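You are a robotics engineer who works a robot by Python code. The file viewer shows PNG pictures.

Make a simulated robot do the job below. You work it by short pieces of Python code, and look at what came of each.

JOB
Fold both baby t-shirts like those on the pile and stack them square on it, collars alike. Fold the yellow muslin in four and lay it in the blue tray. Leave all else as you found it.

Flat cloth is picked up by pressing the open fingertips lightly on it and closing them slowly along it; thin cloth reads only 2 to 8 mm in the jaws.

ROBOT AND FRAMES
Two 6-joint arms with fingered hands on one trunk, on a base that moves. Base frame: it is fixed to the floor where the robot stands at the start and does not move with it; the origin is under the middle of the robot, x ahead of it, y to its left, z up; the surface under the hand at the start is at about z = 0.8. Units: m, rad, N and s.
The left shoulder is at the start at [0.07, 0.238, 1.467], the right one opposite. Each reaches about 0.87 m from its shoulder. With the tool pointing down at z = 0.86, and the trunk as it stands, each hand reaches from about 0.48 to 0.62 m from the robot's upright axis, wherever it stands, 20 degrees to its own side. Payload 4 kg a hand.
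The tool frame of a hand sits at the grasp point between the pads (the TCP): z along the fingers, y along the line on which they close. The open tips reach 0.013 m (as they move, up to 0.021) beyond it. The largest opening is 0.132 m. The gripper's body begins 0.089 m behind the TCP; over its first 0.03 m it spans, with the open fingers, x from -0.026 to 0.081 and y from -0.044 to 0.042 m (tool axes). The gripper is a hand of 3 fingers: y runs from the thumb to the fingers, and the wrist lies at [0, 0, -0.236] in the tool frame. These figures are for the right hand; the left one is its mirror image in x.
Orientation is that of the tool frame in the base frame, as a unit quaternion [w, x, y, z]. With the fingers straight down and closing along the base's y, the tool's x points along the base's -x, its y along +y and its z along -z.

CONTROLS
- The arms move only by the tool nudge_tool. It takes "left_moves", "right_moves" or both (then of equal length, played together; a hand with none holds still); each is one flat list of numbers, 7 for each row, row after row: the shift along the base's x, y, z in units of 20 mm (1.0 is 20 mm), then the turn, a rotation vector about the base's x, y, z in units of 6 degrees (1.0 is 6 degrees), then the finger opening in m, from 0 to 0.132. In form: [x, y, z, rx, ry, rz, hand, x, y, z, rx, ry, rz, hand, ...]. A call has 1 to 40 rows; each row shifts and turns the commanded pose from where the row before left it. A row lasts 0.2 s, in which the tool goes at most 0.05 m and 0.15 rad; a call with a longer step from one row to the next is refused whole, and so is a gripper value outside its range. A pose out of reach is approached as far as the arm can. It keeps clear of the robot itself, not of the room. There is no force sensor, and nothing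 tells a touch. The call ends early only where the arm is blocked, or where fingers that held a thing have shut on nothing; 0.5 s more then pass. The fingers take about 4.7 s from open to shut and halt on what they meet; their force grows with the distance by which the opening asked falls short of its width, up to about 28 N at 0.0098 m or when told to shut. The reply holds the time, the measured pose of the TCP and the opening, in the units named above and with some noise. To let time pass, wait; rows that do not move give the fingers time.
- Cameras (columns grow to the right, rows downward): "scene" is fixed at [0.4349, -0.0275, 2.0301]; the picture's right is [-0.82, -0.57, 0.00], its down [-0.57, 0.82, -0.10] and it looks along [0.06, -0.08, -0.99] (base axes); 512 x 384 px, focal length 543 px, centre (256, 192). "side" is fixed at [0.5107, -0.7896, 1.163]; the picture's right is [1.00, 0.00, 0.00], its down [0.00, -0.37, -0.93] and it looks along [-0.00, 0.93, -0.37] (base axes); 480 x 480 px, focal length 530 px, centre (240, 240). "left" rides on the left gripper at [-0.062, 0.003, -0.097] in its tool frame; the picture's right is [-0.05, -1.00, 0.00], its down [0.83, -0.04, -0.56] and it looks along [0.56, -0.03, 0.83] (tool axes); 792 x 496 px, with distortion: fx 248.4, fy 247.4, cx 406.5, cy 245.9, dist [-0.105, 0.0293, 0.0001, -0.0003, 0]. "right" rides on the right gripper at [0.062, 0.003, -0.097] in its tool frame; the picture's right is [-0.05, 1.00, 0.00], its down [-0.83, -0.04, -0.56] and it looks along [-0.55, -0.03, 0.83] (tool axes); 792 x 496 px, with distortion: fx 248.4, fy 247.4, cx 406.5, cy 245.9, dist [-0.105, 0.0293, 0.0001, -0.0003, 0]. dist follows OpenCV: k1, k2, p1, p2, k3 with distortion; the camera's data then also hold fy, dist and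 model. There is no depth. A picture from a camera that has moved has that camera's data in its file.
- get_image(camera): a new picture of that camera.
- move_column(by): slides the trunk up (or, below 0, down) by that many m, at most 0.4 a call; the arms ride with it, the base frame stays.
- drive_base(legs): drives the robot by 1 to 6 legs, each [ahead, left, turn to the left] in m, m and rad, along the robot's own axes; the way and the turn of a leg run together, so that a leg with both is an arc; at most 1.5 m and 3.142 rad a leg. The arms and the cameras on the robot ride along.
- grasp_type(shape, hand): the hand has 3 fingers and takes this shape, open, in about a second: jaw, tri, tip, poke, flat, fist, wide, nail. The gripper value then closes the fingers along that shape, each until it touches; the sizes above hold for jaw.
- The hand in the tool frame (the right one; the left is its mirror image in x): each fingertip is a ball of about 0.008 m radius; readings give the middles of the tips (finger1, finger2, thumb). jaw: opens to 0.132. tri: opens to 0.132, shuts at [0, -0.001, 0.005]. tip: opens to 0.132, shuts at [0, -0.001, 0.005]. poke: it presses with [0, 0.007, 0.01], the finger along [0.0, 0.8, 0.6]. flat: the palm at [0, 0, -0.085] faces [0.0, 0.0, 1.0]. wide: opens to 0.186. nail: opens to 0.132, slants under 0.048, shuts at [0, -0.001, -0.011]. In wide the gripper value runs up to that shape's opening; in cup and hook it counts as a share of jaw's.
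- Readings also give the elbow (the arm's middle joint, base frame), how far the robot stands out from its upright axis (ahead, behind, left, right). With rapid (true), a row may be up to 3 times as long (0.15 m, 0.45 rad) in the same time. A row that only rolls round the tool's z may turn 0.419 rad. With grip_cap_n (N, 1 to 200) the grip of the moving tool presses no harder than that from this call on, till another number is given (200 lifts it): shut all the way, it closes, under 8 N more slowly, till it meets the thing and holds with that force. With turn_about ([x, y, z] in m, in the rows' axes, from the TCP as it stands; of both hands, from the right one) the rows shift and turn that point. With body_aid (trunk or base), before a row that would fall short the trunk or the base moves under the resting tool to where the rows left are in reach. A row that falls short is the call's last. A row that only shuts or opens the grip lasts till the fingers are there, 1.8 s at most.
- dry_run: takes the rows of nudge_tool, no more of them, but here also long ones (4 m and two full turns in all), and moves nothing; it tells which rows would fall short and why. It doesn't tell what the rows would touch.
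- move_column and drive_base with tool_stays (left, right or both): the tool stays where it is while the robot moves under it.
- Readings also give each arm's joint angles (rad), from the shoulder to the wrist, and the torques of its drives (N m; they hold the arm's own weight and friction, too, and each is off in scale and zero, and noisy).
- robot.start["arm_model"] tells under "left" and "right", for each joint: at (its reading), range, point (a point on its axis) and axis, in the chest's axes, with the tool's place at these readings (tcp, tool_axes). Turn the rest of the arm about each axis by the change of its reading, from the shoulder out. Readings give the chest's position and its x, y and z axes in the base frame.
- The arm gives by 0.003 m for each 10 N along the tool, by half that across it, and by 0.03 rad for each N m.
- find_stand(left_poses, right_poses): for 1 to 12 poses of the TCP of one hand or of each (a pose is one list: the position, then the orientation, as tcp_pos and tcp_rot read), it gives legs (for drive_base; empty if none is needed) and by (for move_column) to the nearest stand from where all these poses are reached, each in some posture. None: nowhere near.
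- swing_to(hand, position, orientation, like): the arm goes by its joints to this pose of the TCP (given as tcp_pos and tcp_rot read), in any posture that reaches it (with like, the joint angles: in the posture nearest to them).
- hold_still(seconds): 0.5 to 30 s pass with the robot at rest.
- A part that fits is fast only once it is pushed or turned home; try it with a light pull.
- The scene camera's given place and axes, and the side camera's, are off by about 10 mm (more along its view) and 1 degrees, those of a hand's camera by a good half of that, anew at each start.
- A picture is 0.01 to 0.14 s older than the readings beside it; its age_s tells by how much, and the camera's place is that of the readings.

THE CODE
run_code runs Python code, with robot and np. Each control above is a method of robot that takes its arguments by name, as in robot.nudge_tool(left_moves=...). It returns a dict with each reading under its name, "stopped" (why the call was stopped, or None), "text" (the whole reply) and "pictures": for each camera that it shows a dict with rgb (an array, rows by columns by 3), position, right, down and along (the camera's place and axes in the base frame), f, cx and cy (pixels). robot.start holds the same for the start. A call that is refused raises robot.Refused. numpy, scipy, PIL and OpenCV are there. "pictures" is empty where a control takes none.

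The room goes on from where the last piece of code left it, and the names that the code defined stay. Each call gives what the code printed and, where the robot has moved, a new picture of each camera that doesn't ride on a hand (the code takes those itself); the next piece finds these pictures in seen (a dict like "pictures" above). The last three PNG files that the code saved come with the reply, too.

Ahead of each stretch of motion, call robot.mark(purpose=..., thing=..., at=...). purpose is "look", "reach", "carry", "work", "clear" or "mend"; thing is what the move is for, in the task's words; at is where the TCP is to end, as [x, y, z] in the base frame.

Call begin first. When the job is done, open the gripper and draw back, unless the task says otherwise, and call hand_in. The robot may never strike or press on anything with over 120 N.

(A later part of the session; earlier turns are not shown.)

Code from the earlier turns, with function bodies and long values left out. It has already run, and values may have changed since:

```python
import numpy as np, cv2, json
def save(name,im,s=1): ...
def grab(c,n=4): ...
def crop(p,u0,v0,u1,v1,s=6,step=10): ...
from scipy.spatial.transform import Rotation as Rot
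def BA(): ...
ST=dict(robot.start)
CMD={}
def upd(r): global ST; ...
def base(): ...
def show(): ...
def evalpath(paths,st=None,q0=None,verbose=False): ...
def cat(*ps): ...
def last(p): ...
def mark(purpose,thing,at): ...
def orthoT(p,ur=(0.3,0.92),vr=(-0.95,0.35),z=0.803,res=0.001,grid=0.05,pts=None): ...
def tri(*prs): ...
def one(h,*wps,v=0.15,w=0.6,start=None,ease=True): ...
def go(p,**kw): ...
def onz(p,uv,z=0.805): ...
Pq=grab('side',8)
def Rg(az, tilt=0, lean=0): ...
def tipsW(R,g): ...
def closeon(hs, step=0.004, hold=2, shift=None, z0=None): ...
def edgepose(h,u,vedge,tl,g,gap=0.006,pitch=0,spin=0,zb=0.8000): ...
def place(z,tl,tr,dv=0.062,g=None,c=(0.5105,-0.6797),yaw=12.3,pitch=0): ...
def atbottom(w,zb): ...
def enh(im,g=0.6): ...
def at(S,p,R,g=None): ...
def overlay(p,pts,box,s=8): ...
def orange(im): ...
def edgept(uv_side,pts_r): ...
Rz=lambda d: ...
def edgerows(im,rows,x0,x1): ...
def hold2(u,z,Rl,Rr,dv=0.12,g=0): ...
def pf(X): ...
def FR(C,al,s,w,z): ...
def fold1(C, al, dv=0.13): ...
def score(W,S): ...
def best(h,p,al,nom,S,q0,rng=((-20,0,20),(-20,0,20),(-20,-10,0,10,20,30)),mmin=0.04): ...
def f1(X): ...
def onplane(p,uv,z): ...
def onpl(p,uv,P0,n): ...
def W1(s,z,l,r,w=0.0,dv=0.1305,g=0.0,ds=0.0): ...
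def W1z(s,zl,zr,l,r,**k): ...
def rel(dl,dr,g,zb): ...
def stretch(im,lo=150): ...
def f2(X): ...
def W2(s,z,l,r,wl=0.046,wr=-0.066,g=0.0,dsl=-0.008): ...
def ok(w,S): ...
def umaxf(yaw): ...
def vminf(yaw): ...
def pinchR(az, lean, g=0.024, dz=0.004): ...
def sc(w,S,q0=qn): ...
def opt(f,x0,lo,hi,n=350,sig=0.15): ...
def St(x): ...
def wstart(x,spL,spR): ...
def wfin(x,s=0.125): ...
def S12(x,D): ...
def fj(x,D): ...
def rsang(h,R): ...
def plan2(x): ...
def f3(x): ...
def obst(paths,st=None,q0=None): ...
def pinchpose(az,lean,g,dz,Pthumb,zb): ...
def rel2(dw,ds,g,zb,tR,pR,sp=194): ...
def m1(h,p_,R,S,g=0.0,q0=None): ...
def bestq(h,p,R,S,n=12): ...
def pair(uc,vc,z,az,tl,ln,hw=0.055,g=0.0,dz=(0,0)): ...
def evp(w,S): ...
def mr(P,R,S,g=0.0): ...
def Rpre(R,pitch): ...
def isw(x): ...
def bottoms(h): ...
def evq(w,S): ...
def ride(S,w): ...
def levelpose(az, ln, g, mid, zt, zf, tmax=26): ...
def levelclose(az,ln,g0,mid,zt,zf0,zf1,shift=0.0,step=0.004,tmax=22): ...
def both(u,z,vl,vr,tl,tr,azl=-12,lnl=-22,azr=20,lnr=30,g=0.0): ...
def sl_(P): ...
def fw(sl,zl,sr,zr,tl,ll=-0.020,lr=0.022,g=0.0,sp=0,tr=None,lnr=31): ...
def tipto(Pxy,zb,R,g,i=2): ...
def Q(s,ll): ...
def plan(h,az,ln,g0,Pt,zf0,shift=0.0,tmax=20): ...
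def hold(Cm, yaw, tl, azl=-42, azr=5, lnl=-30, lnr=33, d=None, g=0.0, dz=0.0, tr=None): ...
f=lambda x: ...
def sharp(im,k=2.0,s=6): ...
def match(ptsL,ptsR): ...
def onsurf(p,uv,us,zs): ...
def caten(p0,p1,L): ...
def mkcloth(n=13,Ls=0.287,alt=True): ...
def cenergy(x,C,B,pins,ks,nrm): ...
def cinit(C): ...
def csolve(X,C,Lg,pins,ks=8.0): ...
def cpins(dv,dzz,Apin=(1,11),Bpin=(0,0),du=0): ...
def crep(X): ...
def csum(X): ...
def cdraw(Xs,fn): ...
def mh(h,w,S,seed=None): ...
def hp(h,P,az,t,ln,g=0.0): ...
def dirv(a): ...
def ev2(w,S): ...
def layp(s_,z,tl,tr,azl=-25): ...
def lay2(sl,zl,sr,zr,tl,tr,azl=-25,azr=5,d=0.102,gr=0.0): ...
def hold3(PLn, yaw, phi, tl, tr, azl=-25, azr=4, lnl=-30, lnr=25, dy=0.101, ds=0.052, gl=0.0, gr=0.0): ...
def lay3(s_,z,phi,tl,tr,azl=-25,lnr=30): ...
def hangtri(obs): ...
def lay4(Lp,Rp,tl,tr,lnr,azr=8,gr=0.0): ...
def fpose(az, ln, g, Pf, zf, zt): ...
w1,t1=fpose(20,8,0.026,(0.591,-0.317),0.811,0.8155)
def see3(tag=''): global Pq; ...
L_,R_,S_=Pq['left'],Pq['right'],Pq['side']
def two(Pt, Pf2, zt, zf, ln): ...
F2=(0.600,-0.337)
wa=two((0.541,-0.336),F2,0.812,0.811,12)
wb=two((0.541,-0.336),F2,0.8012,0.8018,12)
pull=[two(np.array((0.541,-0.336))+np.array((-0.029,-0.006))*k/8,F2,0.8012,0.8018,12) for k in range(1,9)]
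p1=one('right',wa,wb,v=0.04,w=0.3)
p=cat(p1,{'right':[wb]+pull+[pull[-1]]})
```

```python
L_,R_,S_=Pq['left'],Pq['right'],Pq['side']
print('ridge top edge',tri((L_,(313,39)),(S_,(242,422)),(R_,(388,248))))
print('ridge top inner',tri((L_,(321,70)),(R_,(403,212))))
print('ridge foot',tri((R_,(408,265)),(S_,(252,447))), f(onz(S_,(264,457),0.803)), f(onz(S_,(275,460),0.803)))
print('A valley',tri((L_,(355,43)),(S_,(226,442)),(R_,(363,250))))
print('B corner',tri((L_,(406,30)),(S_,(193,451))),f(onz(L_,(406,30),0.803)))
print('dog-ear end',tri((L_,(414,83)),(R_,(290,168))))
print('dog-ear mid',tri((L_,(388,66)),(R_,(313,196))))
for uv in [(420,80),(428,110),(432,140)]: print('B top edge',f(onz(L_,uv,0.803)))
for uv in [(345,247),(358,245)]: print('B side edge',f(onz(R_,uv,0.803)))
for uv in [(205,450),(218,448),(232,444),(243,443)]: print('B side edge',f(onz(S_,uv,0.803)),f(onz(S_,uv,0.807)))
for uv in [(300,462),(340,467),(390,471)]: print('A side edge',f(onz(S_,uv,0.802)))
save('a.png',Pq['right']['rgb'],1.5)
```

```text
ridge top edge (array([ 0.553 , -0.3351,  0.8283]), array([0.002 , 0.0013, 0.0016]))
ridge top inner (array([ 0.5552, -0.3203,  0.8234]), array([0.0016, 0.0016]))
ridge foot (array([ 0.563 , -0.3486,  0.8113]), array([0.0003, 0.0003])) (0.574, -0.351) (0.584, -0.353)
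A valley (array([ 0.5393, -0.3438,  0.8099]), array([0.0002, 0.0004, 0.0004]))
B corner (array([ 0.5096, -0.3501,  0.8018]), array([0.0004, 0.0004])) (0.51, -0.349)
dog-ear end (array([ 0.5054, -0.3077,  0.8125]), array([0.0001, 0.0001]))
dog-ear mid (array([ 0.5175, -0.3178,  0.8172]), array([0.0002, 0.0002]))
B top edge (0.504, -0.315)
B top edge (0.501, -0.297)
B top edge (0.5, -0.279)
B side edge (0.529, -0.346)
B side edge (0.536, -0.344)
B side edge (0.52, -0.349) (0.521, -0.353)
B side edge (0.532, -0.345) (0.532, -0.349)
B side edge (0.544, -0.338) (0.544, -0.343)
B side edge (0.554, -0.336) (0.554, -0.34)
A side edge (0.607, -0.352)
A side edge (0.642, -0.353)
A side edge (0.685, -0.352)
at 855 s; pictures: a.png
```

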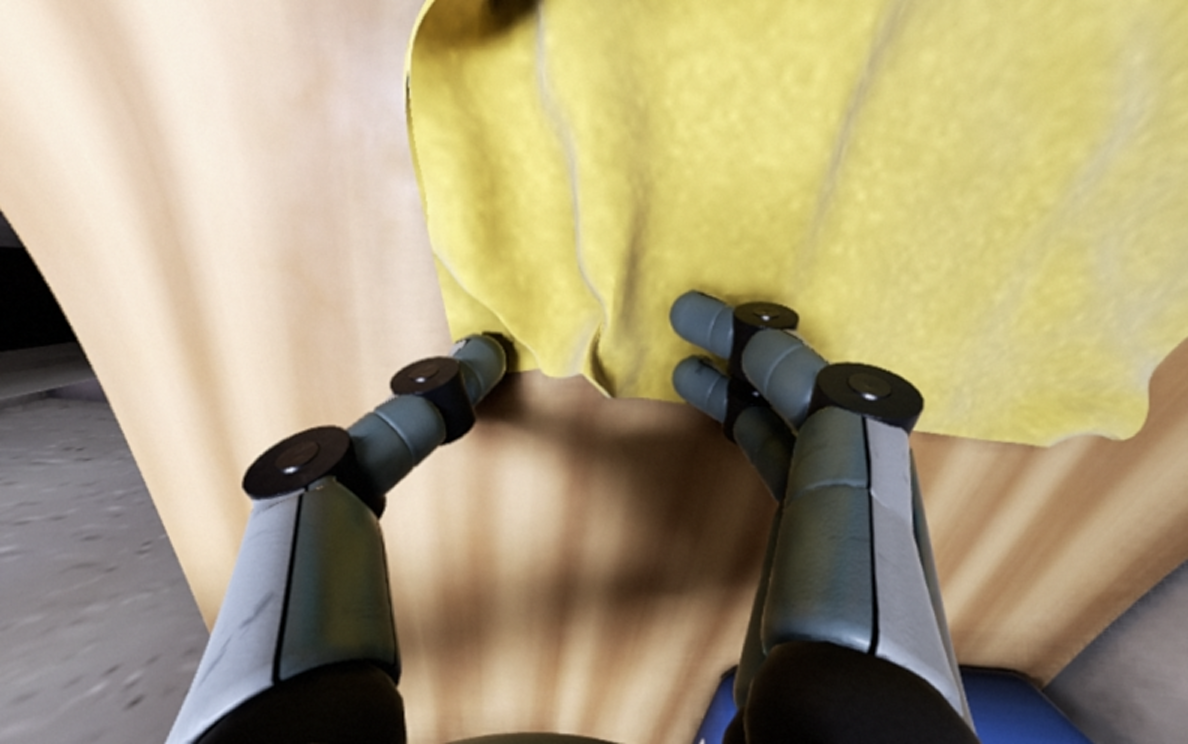

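```python
def cpose(az,t,ln,g,C):
    # middle between thumb and finger centres at C
    R=Rg(az,t,ln); T=tipsW(R,g); c_=(T[2]+(T[0]+T[1])/2)/2
    return (np.array(C,float)-c_,R,g)
cur=CMD['right']
w0=(cur[0]+[0,0,0.006],cur[1],0.052)
w1=cpose(8,3,9,0.022,(0.554,-0.327,0.834))
w2=cpose(8,3,9,0.020,(0.554,-0.327,0.8195))
w3=cpose(8,3,9,0.0,(0.554,-0.327,0.8195))
p=one('right',w0,w1,w2,v=0.05,w=0.4)
p['right'][0]=(p['right'][0][0],p['right'][0][1],0.055); p['right'][1]=(p['right'][1][0],p['right'][1][1],min(0.055,p['right'][1][2]))
p=cat(p,{'right':[(w2[0],w2[1],0.012),(w2[0],w2[1],0.0),w3,w3]})
print([round(x[2],3) for x in p['right']])
mark('mend','yellow muslin',w3[0])
go(p); see3(); show()
```

```text
[0.055, 0.055, np.float64(0.056), np.float64(0.05), np.float64(0.045), np.float64(0.039), np.float64(0.033), np.float64(0.028), np.float64(0.022), np.float64(0.021), np.float64(0.02), 0.012, 0.0, 0.0, 0.0]
rows 15 {'err': np.float64(0.0002), 'marL': np.float64(1.0), 'marR': np.float64(0.09), 'dq': np.float64(0.03), 'arms': np.float64(0.041), 'wall': np.float64(0.224), 'table': np.float64(0.064)}
[[ 0.5492 -0.3156  0.8138]
 [ 0.5611 -0.3369  0.808 ]
 [ 0.5537 -0.327   0.8137]]
t 861.3 chest [-0.056 -0.426  1.319] yaw 20.2 travel [-0.765, 0.175] out [0.66, 0.24, 0.3, 0.3]
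left [ 0.5104 -0.2286  0.8245] err [-0.9 -0.   0.8] rot err 0.004 w 0.0 tips [[-0.012, -0.0056, 0.0005], [0.0121, 0.0093, 0.0049], [-0.0002, -0.0019, 0.0014]] 
   q [0.737, -0.188, 0.0, 0.635, 0.494, -1.34, -0.539] tau [15.13, -3.78, -0.33, 4.05, 0.64, -0.01, 0.05]
right [ 0.5539 -0.3272  0.8246] err [-0.5  0.5  0.6] rot err 0.006 w 0.0 tips [[0.0115, -0.0033, 0.0045], [-0.0119, 0.0054, 0.0071], [-0.0003, -0.0003, 0.0029]] 
   q [0.593, -0.168, 0.0, 1.019, -0.002, -1.515, 0.307] tau [15.27, -3.37, -0.15, 6.11, 0.09, 0.14, 0.08]
at 861 s; pictures: scene, side, a.png, b.png, c.png
```

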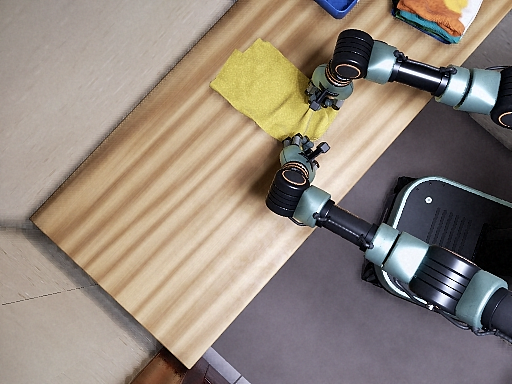

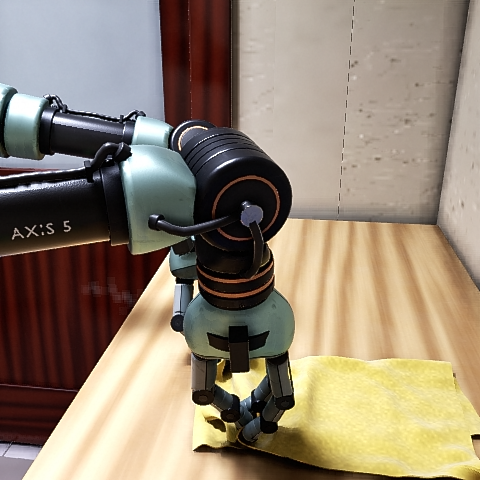

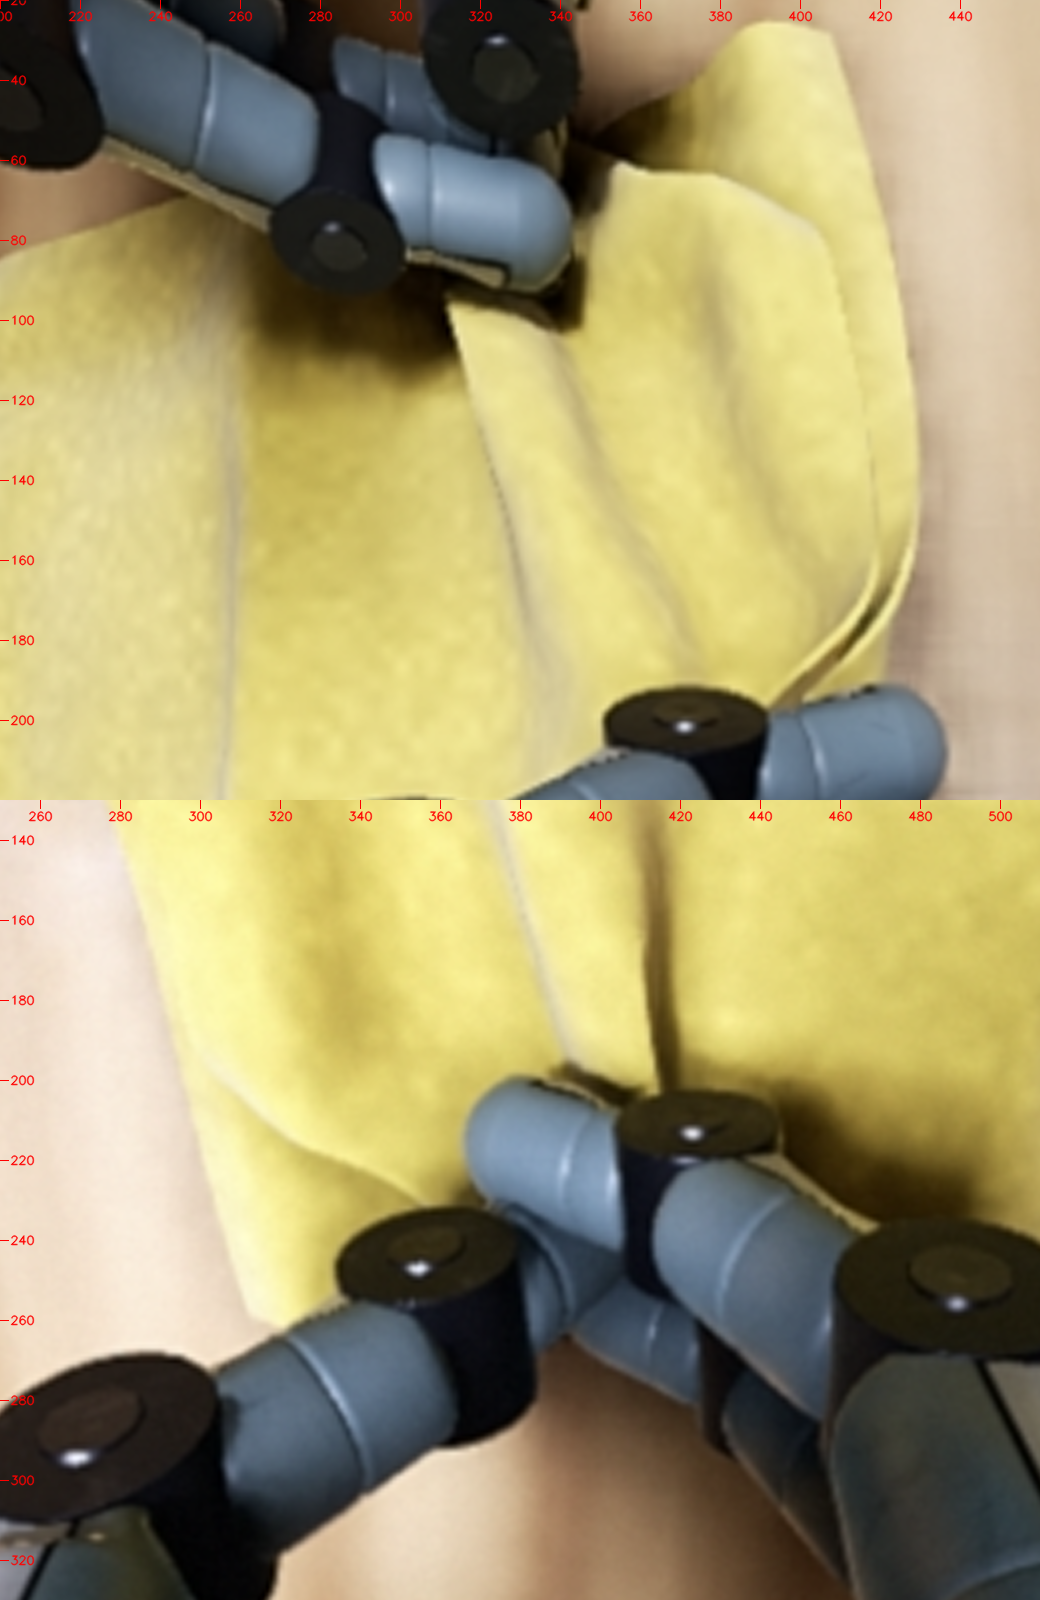

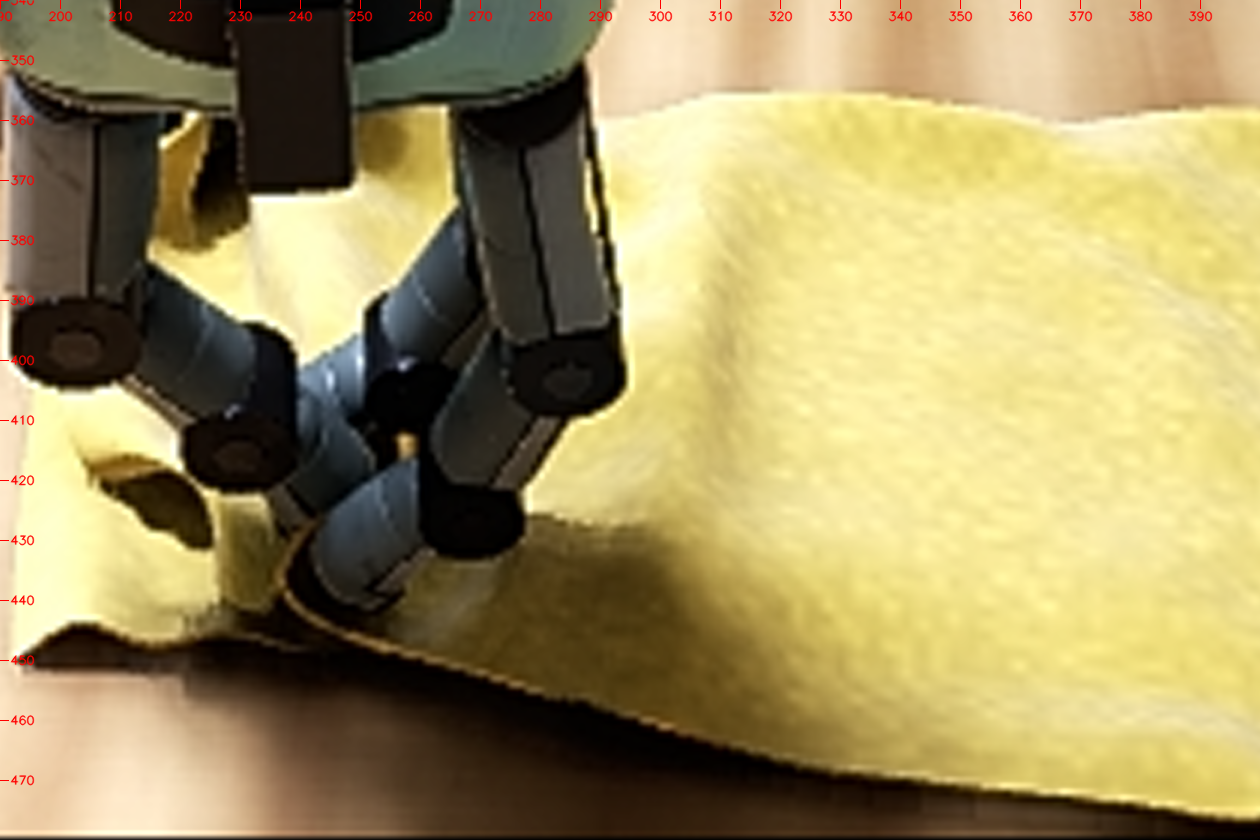

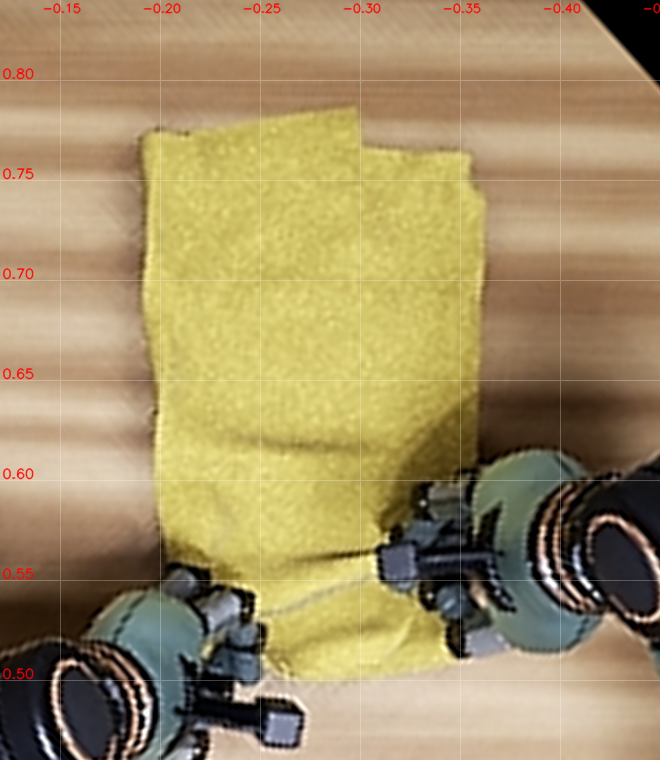

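```python
w4=cpose(8,3,9,0.0,(0.552,-0.325,0.853))
mark('mend','yellow muslin',w4[0])
go(one('right',w4,v=0.06)); upd(robot.hold_still(seconds=0.5))
Pq={c:grab(c,4) for c in ('scene','side','left','right')}
save('a.png',np.vstack([crop(Pq['left'],200,0,460,200,4,20),crop(Pq['right'],250,130,510,330,4,20)]))
save('b.png',crop(Pq['side'],170,340,380,480,6,10))
```

```text
rows 4 {'err': np.float64(0.0002), 'marL': np.float64(1.0), 'marR': np.float64(0.07), 'dq': np.float64(0.04), 'arms': np.float64(0.04), 'wall': np.float64(0.224), 'table': np.float64(0.063)}
at 863 s; pictures: scene, side, a.png, b.png
```

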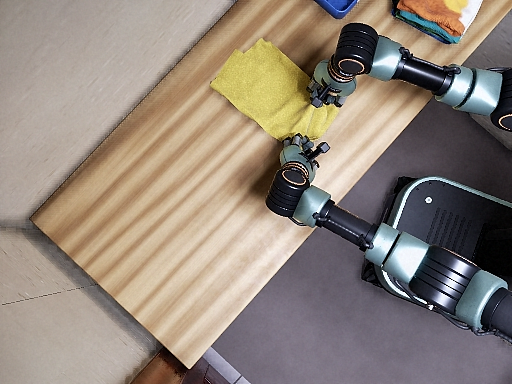

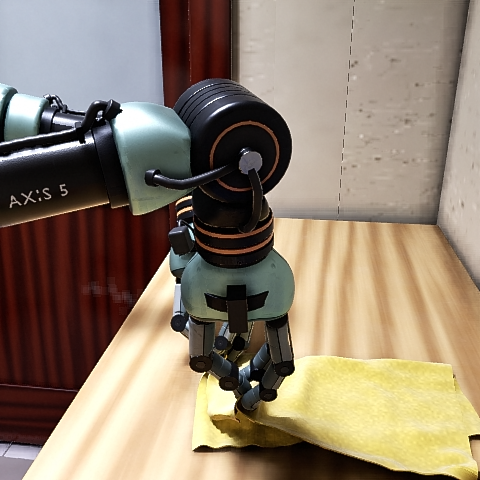

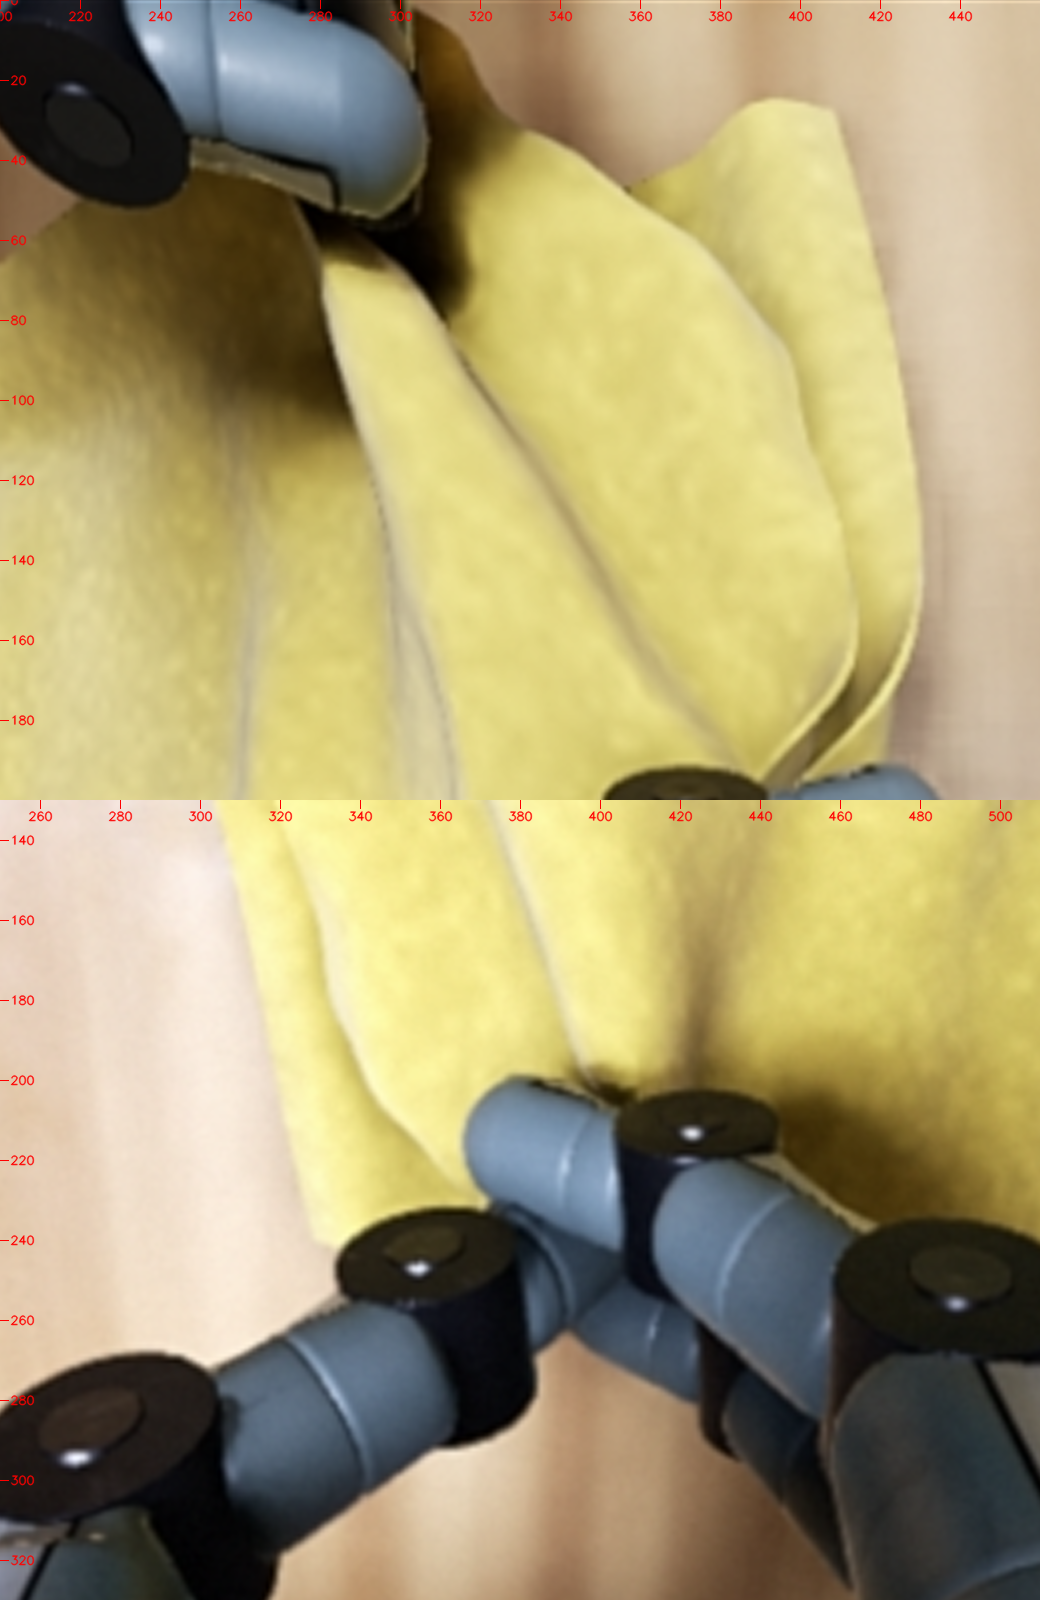

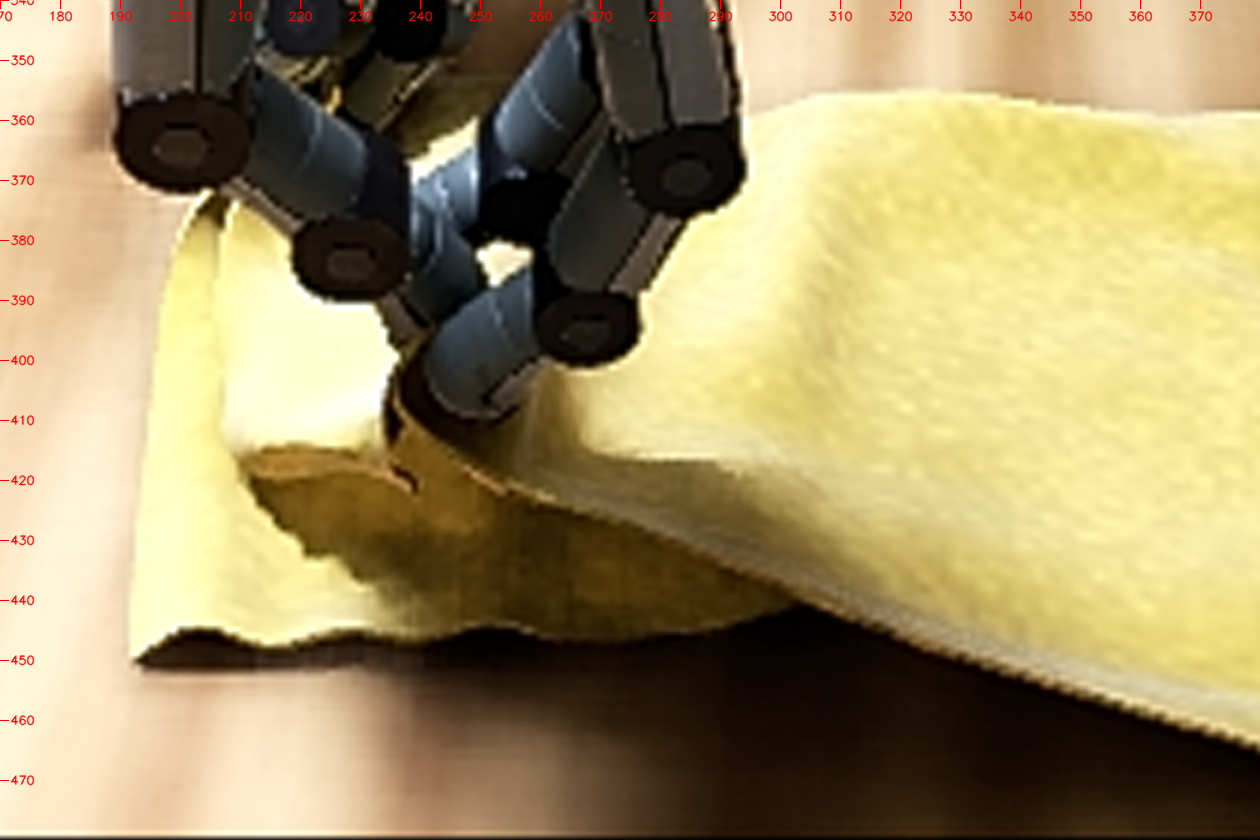

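```python
wps=[cpose(9,3,9,0.0,(0.554,-0.324,0.839)),cpose(10,3,9,0.0,(0.570,-0.317,0.829)),cpose(11,3,8,0.0,(0.588,-0.310,0.819))]
mark('mend','yellow muslin',wps[-1][0])
go(one('right',*wps,v=0.035)); upd(robot.hold_still(seconds=0.5))
see3()
```

```text
rows 10 {'err': np.float64(0.0002), 'marL': np.float64(1.0), 'marR': np.float64(0.07), 'dq': np.float64(0.08), 'arms': np.float64(0.04), 'wall': np.float64(0.225), 'table': np.float64(0.063)}
[[ 0.5817 -0.2986  0.8144]
 [ 0.5963 -0.3195  0.8075]
 [ 0.5884 -0.3099  0.813 ]]
at 866 s; pictures: scene, side, a.png, b.png, c.png
```

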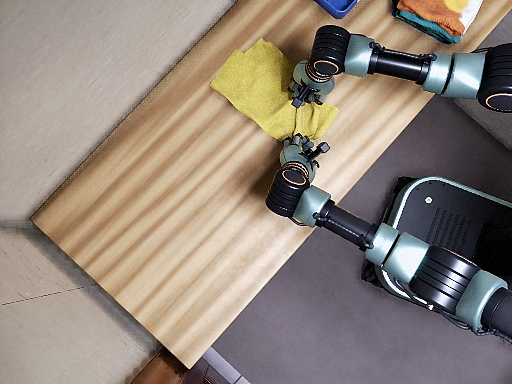

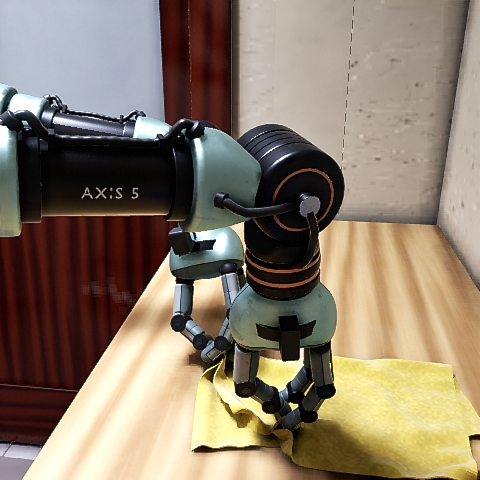

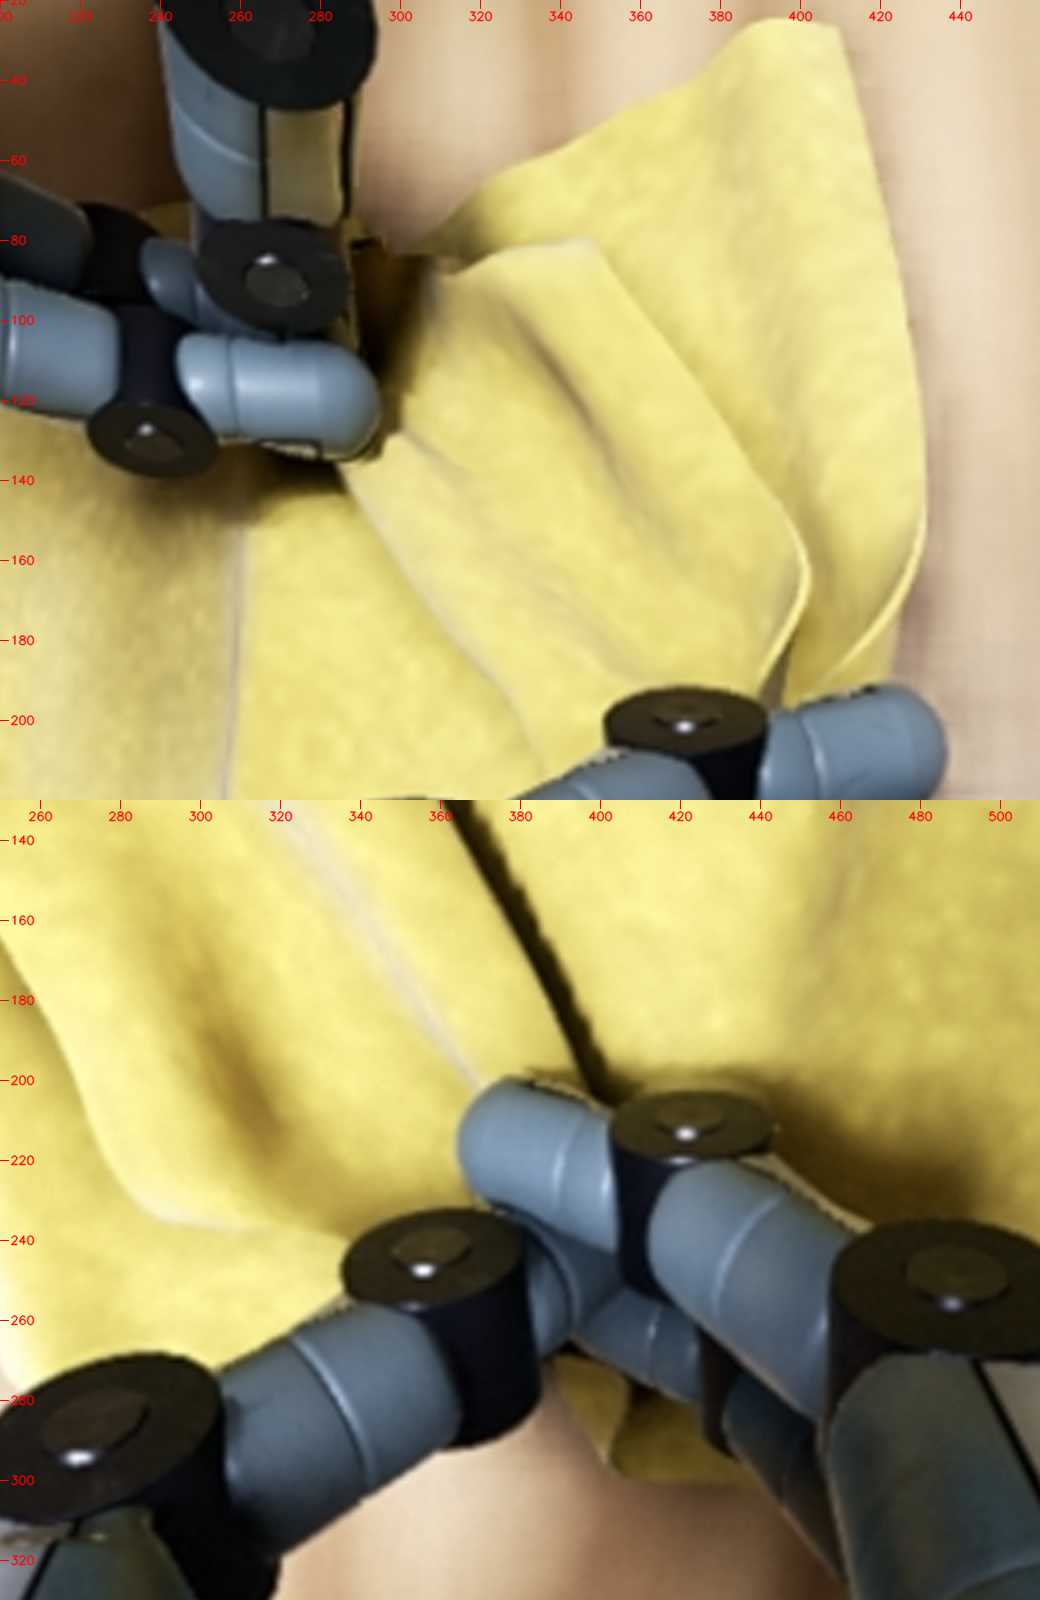

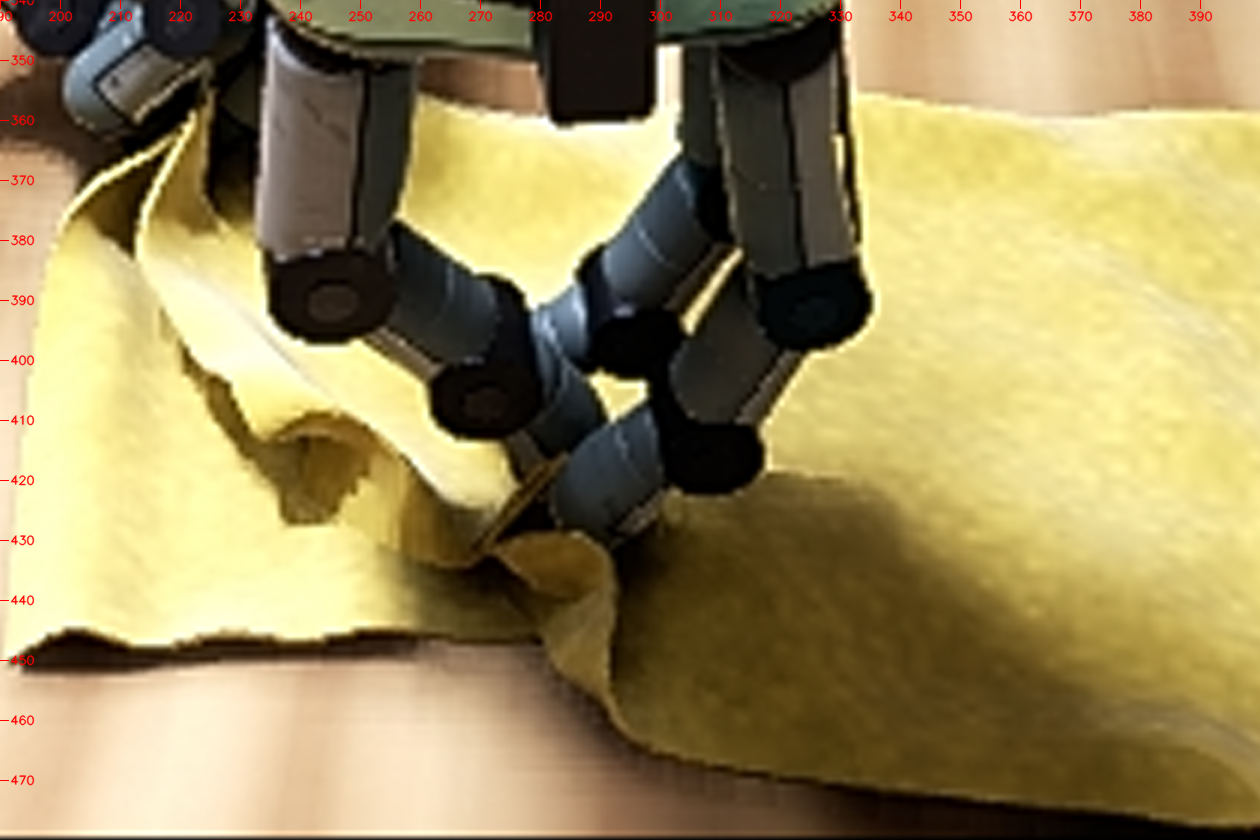

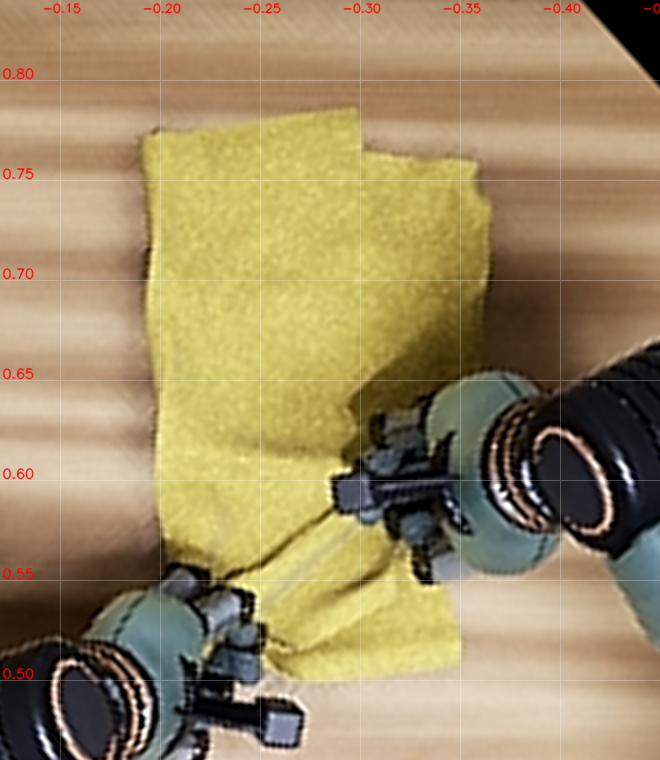

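```python
Ps=grab('side',16); Pl=grab('left',8)
save('b.png',crop(sharp(Ps['rgb'],0.8,1.0),200,380,320,475,11,10))
save('a.png',crop(enh(Pl['rgb']),260,50,430,190,7,10))
print('hem kink',tri((Pl,(347,80)),(Pq['right'],(288,233)),(Ps,(233,413))))
for uv in [(257,431),(268,434),(272,431),(281,447),(292,460)]: print(uv,f(onz(Ps,uv,0.806)),f(onz(Ps,uv,0.812)))
for uv in [(330,83),(313,88),(305,84),(293,81)]: print(uv,f(onz(Pl,uv,0.81)),f(onz(Pl,uv,0.82)))
```

```text
hem kink (array([ 0.5404, -0.3137,  0.8191]), array([0.0007, 0.0016, 0.0013]))
(257, 431) (0.565, -0.322) (0.566, -0.328)
(268, 434) (0.576, -0.324) (0.576, -0.331)
(272, 431) (0.58, -0.32) (0.58, -0.327)
(281, 447) (0.589, -0.34) (0.589, -0.346)
(292, 460) (0.6, -0.354) (0.6, -0.36)
(330, 83) (0.557, -0.323) (0.551, -0.315)
(313, 88) (0.569, -0.323) (0.562, -0.315)
(305, 84) (0.575, -0.327) (0.568, -0.319)
(293, 81) (0.584, -0.332) (0.576, -0.323)
at 866 s; pictures: b.png, a.png
```

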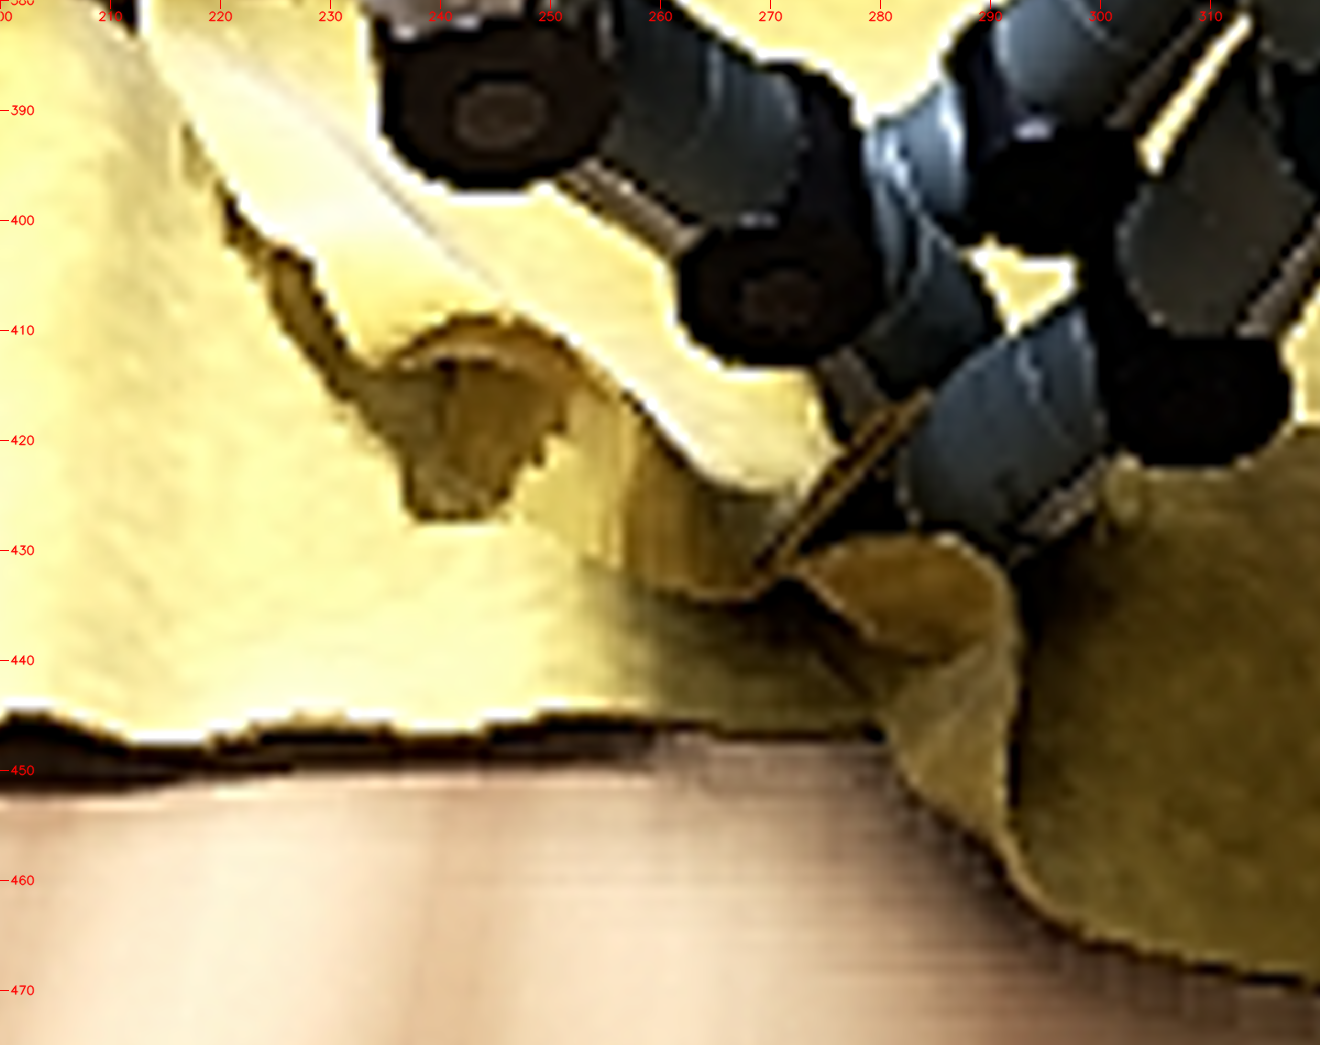

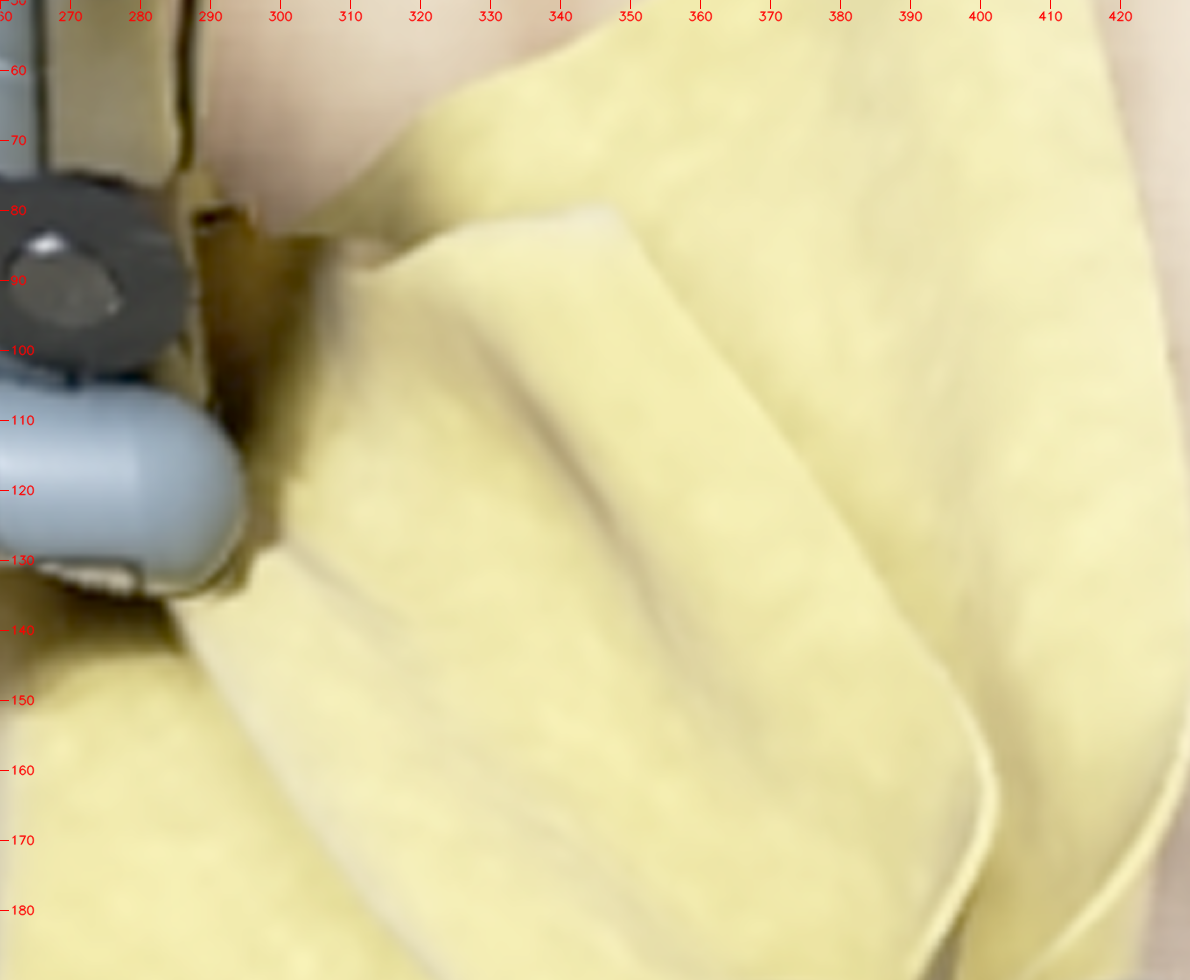

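```python
F2=(0.600,-0.320); T0=np.array((0.568,-0.316)); T1=np.array((0.524,-0.341))
wa=two(T0,F2,0.812,0.8075,7); wb=two(T0,F2,0.8038,0.8038,7)
N=12
pull=[two(T0+(T1-T0)*k/N,F2,0.8038,0.8038,7) for k in range(1,N+1)]
pull=[(a[0],a[1],a[2]+0.004) for a in pull]
p=cat(one('right',wa,v=0.03,w=0.3),{'right':[wa]})
p=cat(p,one('right',wb,v=0.03,w=0.3,start=last(p)))
p=cat(p,{'right':[wb]+pull+[pull[-1]]})
print(evalpath(p)[0])
mark('mend','yellow muslin',pull[-1][0])
go(p); upd(robot.hold_still(seconds=0.5)); see3(); print(ST['right_opening'] if 'right_opening' in ST else [k for k in ST if 'right' in k])
```

```text
{'err': np.float64(1.3098), 'marL': np.float64(1.0), 'marR': np.float64(-0.05), 'dq': np.float64(3.2), 'arms': np.float64(0.053), 'wall': np.float64(0.218), 'table': np.float64(0.064)}
rows 23 {'err': np.float64(1.3098), 'marL': np.float64(1.0), 'marR': np.float64(-0.05), 'dq': np.float64(3.2), 'arms': np.float64(0.053), 'wall': np.float64(0.218), 'table': np.float64(0.064)}
Traceback (most recent call last):
  File "code381", line 11, in <module>
    go(p); upd(robot.hold_still(seconds=0.5)); see3(); print(ST['right_opening'] if 'right_opening' in ST else [k for k in ST if 'right' in k])
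    ~~^^^
  File "code27", line 6, in go
    return run(p,**kw)
  File "code7", line 101, in run
    if not force and (ev['err']>0.003 or ev['arms']<0.004 or ev['wall']<0.008 or ev['table']<0.004): raise RuntimeError('path check failed')
                                                                                                     ^^^^^^^^^^^^^^^^^^^^^^^^^^^^^^^^^^^^^^^
RuntimeError: path check failed
at 866 s; pictures: scene, side
```

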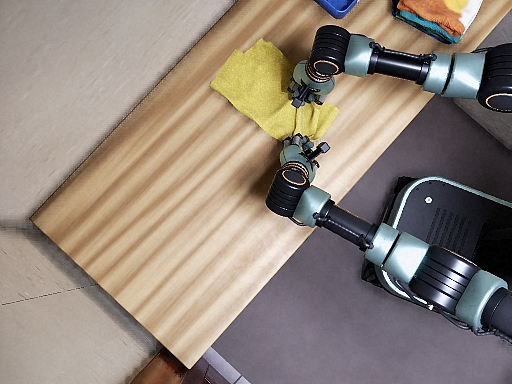

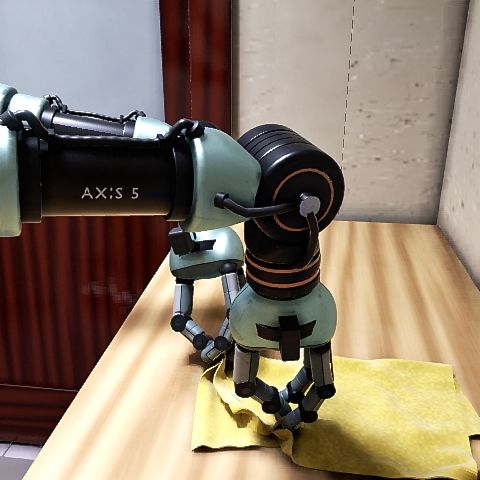

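```python
S=base(); q0=np.array(ST['right_joint angles']); print(np.round(q0,2))
for w in [wa,wb]+pull[1::2]:
    m,q=mh('right',w,S,q0); print(round(m,2),np.round(q,2),np.round(Rot.from_matrix(w[1]).as_euler('zyx',degrees=True)),round(w[2],3))
print([j['range'] for j in robot.start['arm_model']['right']['joints']] if 'joints' in robot.start['arm_model']['right'] else robot.start['arm_model']['right'])
```

```text
[ 0.8  -0.16  0.    0.66  0.01 -1.37  0.27]
-0.37 [ 1.09 -0.14  0.    0.12  0.07 -1.25  0.2 ] [-105.   -6. -174.] 0.013
0.13 [ 0.77 -0.16  0.    0.68 -0.02 -1.36  0.21] [-105.    3. -172.] 0.013
0.13 [ 0.78 -0.16  0.    0.68 -0.   -1.38  0.15] [-108.    1. -172.] 0.024
0.13 [ 0.77 -0.16  0.    0.69  0.   -1.4   0.11] [-110.    1. -172.] 0.032
0.13 [ 0.76 -0.16  0.    0.71  0.   -1.42  0.08] [-111.   -0. -173.] 0.04
0.13 [ 0.75 -0.16  0.    0.73  0.   -1.44  0.06] [-113.   -1. -173.] 0.048
0.12 [ 0.73 -0.16  0.    0.76  0.   -1.46  0.05] [-113.   -1. -173.] 0.057
0.12 [ 0.71 -0.16  0.    0.79  0.   -1.47  0.03] [-114.   -1. -173.] 0.065
{'at': [0.0946, 0.13998, 0.0, 1.923, 0.15411, -2.01114, -1.51791], 'range': [[-1.15192, 2.96706], [-0.40143, 2.56563], [0.0, 0.0], [0.03491, 2.51327], [-2.86234, 2.86234], [-2.00713, 2.00713], [-3.00197, 3.00197]], 'point': [[0.0666, -0.1673, 0.0007], [0.0666, -0.2371, 0.0007], [0.0758, -0.2505, -0.0941], [0.1271, -0.2819, -0.3123], [0.231, -0.281, -0.2955], [0.4243, -0.2706, -0.2031], [0.4246, -0.2706, -0.2581]], 'axis': [[0.0, -1.0, 0.0004], [-0.9953, 0.0, -0.0968], [0.0, 0.0, 0.0], [-0.0135, -0.9902, 0.1392], [0.9012, 0.0483, 0.4308], [0.0531, -0.9986, 0.0007], [0.005, -0.0004, -1.0]], 'slides': [False, False, False, False, False, False, False], 'tcp': [0.4255, -0.2707, -0.4394], 'tool_axes': [[-1.0, -0.0003, -0.005], [-0.0003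, 1.0, -0.0004], [0.005, -0.0004, -1.0]]}
at 866 s; pictures: none, as the robot has not moved
```

```python
wa=two(T0,F2,0.8115,0.8095,7)
p=cat(one('right',wa,v=0.03,w=0.3),{'right':[wa]})
p=cat(p,one('right',wb,v=0.03,w=0.3,start=last(p)))
p=cat(p,{'right':[wb]+pull+[pull[-1]]})
mark('mend','yellow muslin',pull[-1][0])
go(p); upd(robot.hold_still(seconds=0.5)); see3(); print([k for k in ST if 'right' in k])
```

```text
rows 22 {'err': np.float64(0.0002), 'marL': np.float64(1.0), 'marR': np.float64(0.12), 'dq': np.float64(0.08), 'arms': np.float64(0.036), 'wall': np.float64(0.225), 'table': np.float64(0.064)}
[[ 0.5913 -0.2962  0.807 ]
 [ 0.6008 -0.3183  0.8042]
 [ 0.5215 -0.3409  0.804 ]]
['right_tcp_pos', 'right_tcp_rot', 'right_gripper_width', 'right_shape', 'right_fingertips', 'right_joint angles', 'right_joint torques', 'right_elbow']
at 871 s; pictures: scene, side, a.png, b.png, c.png
```

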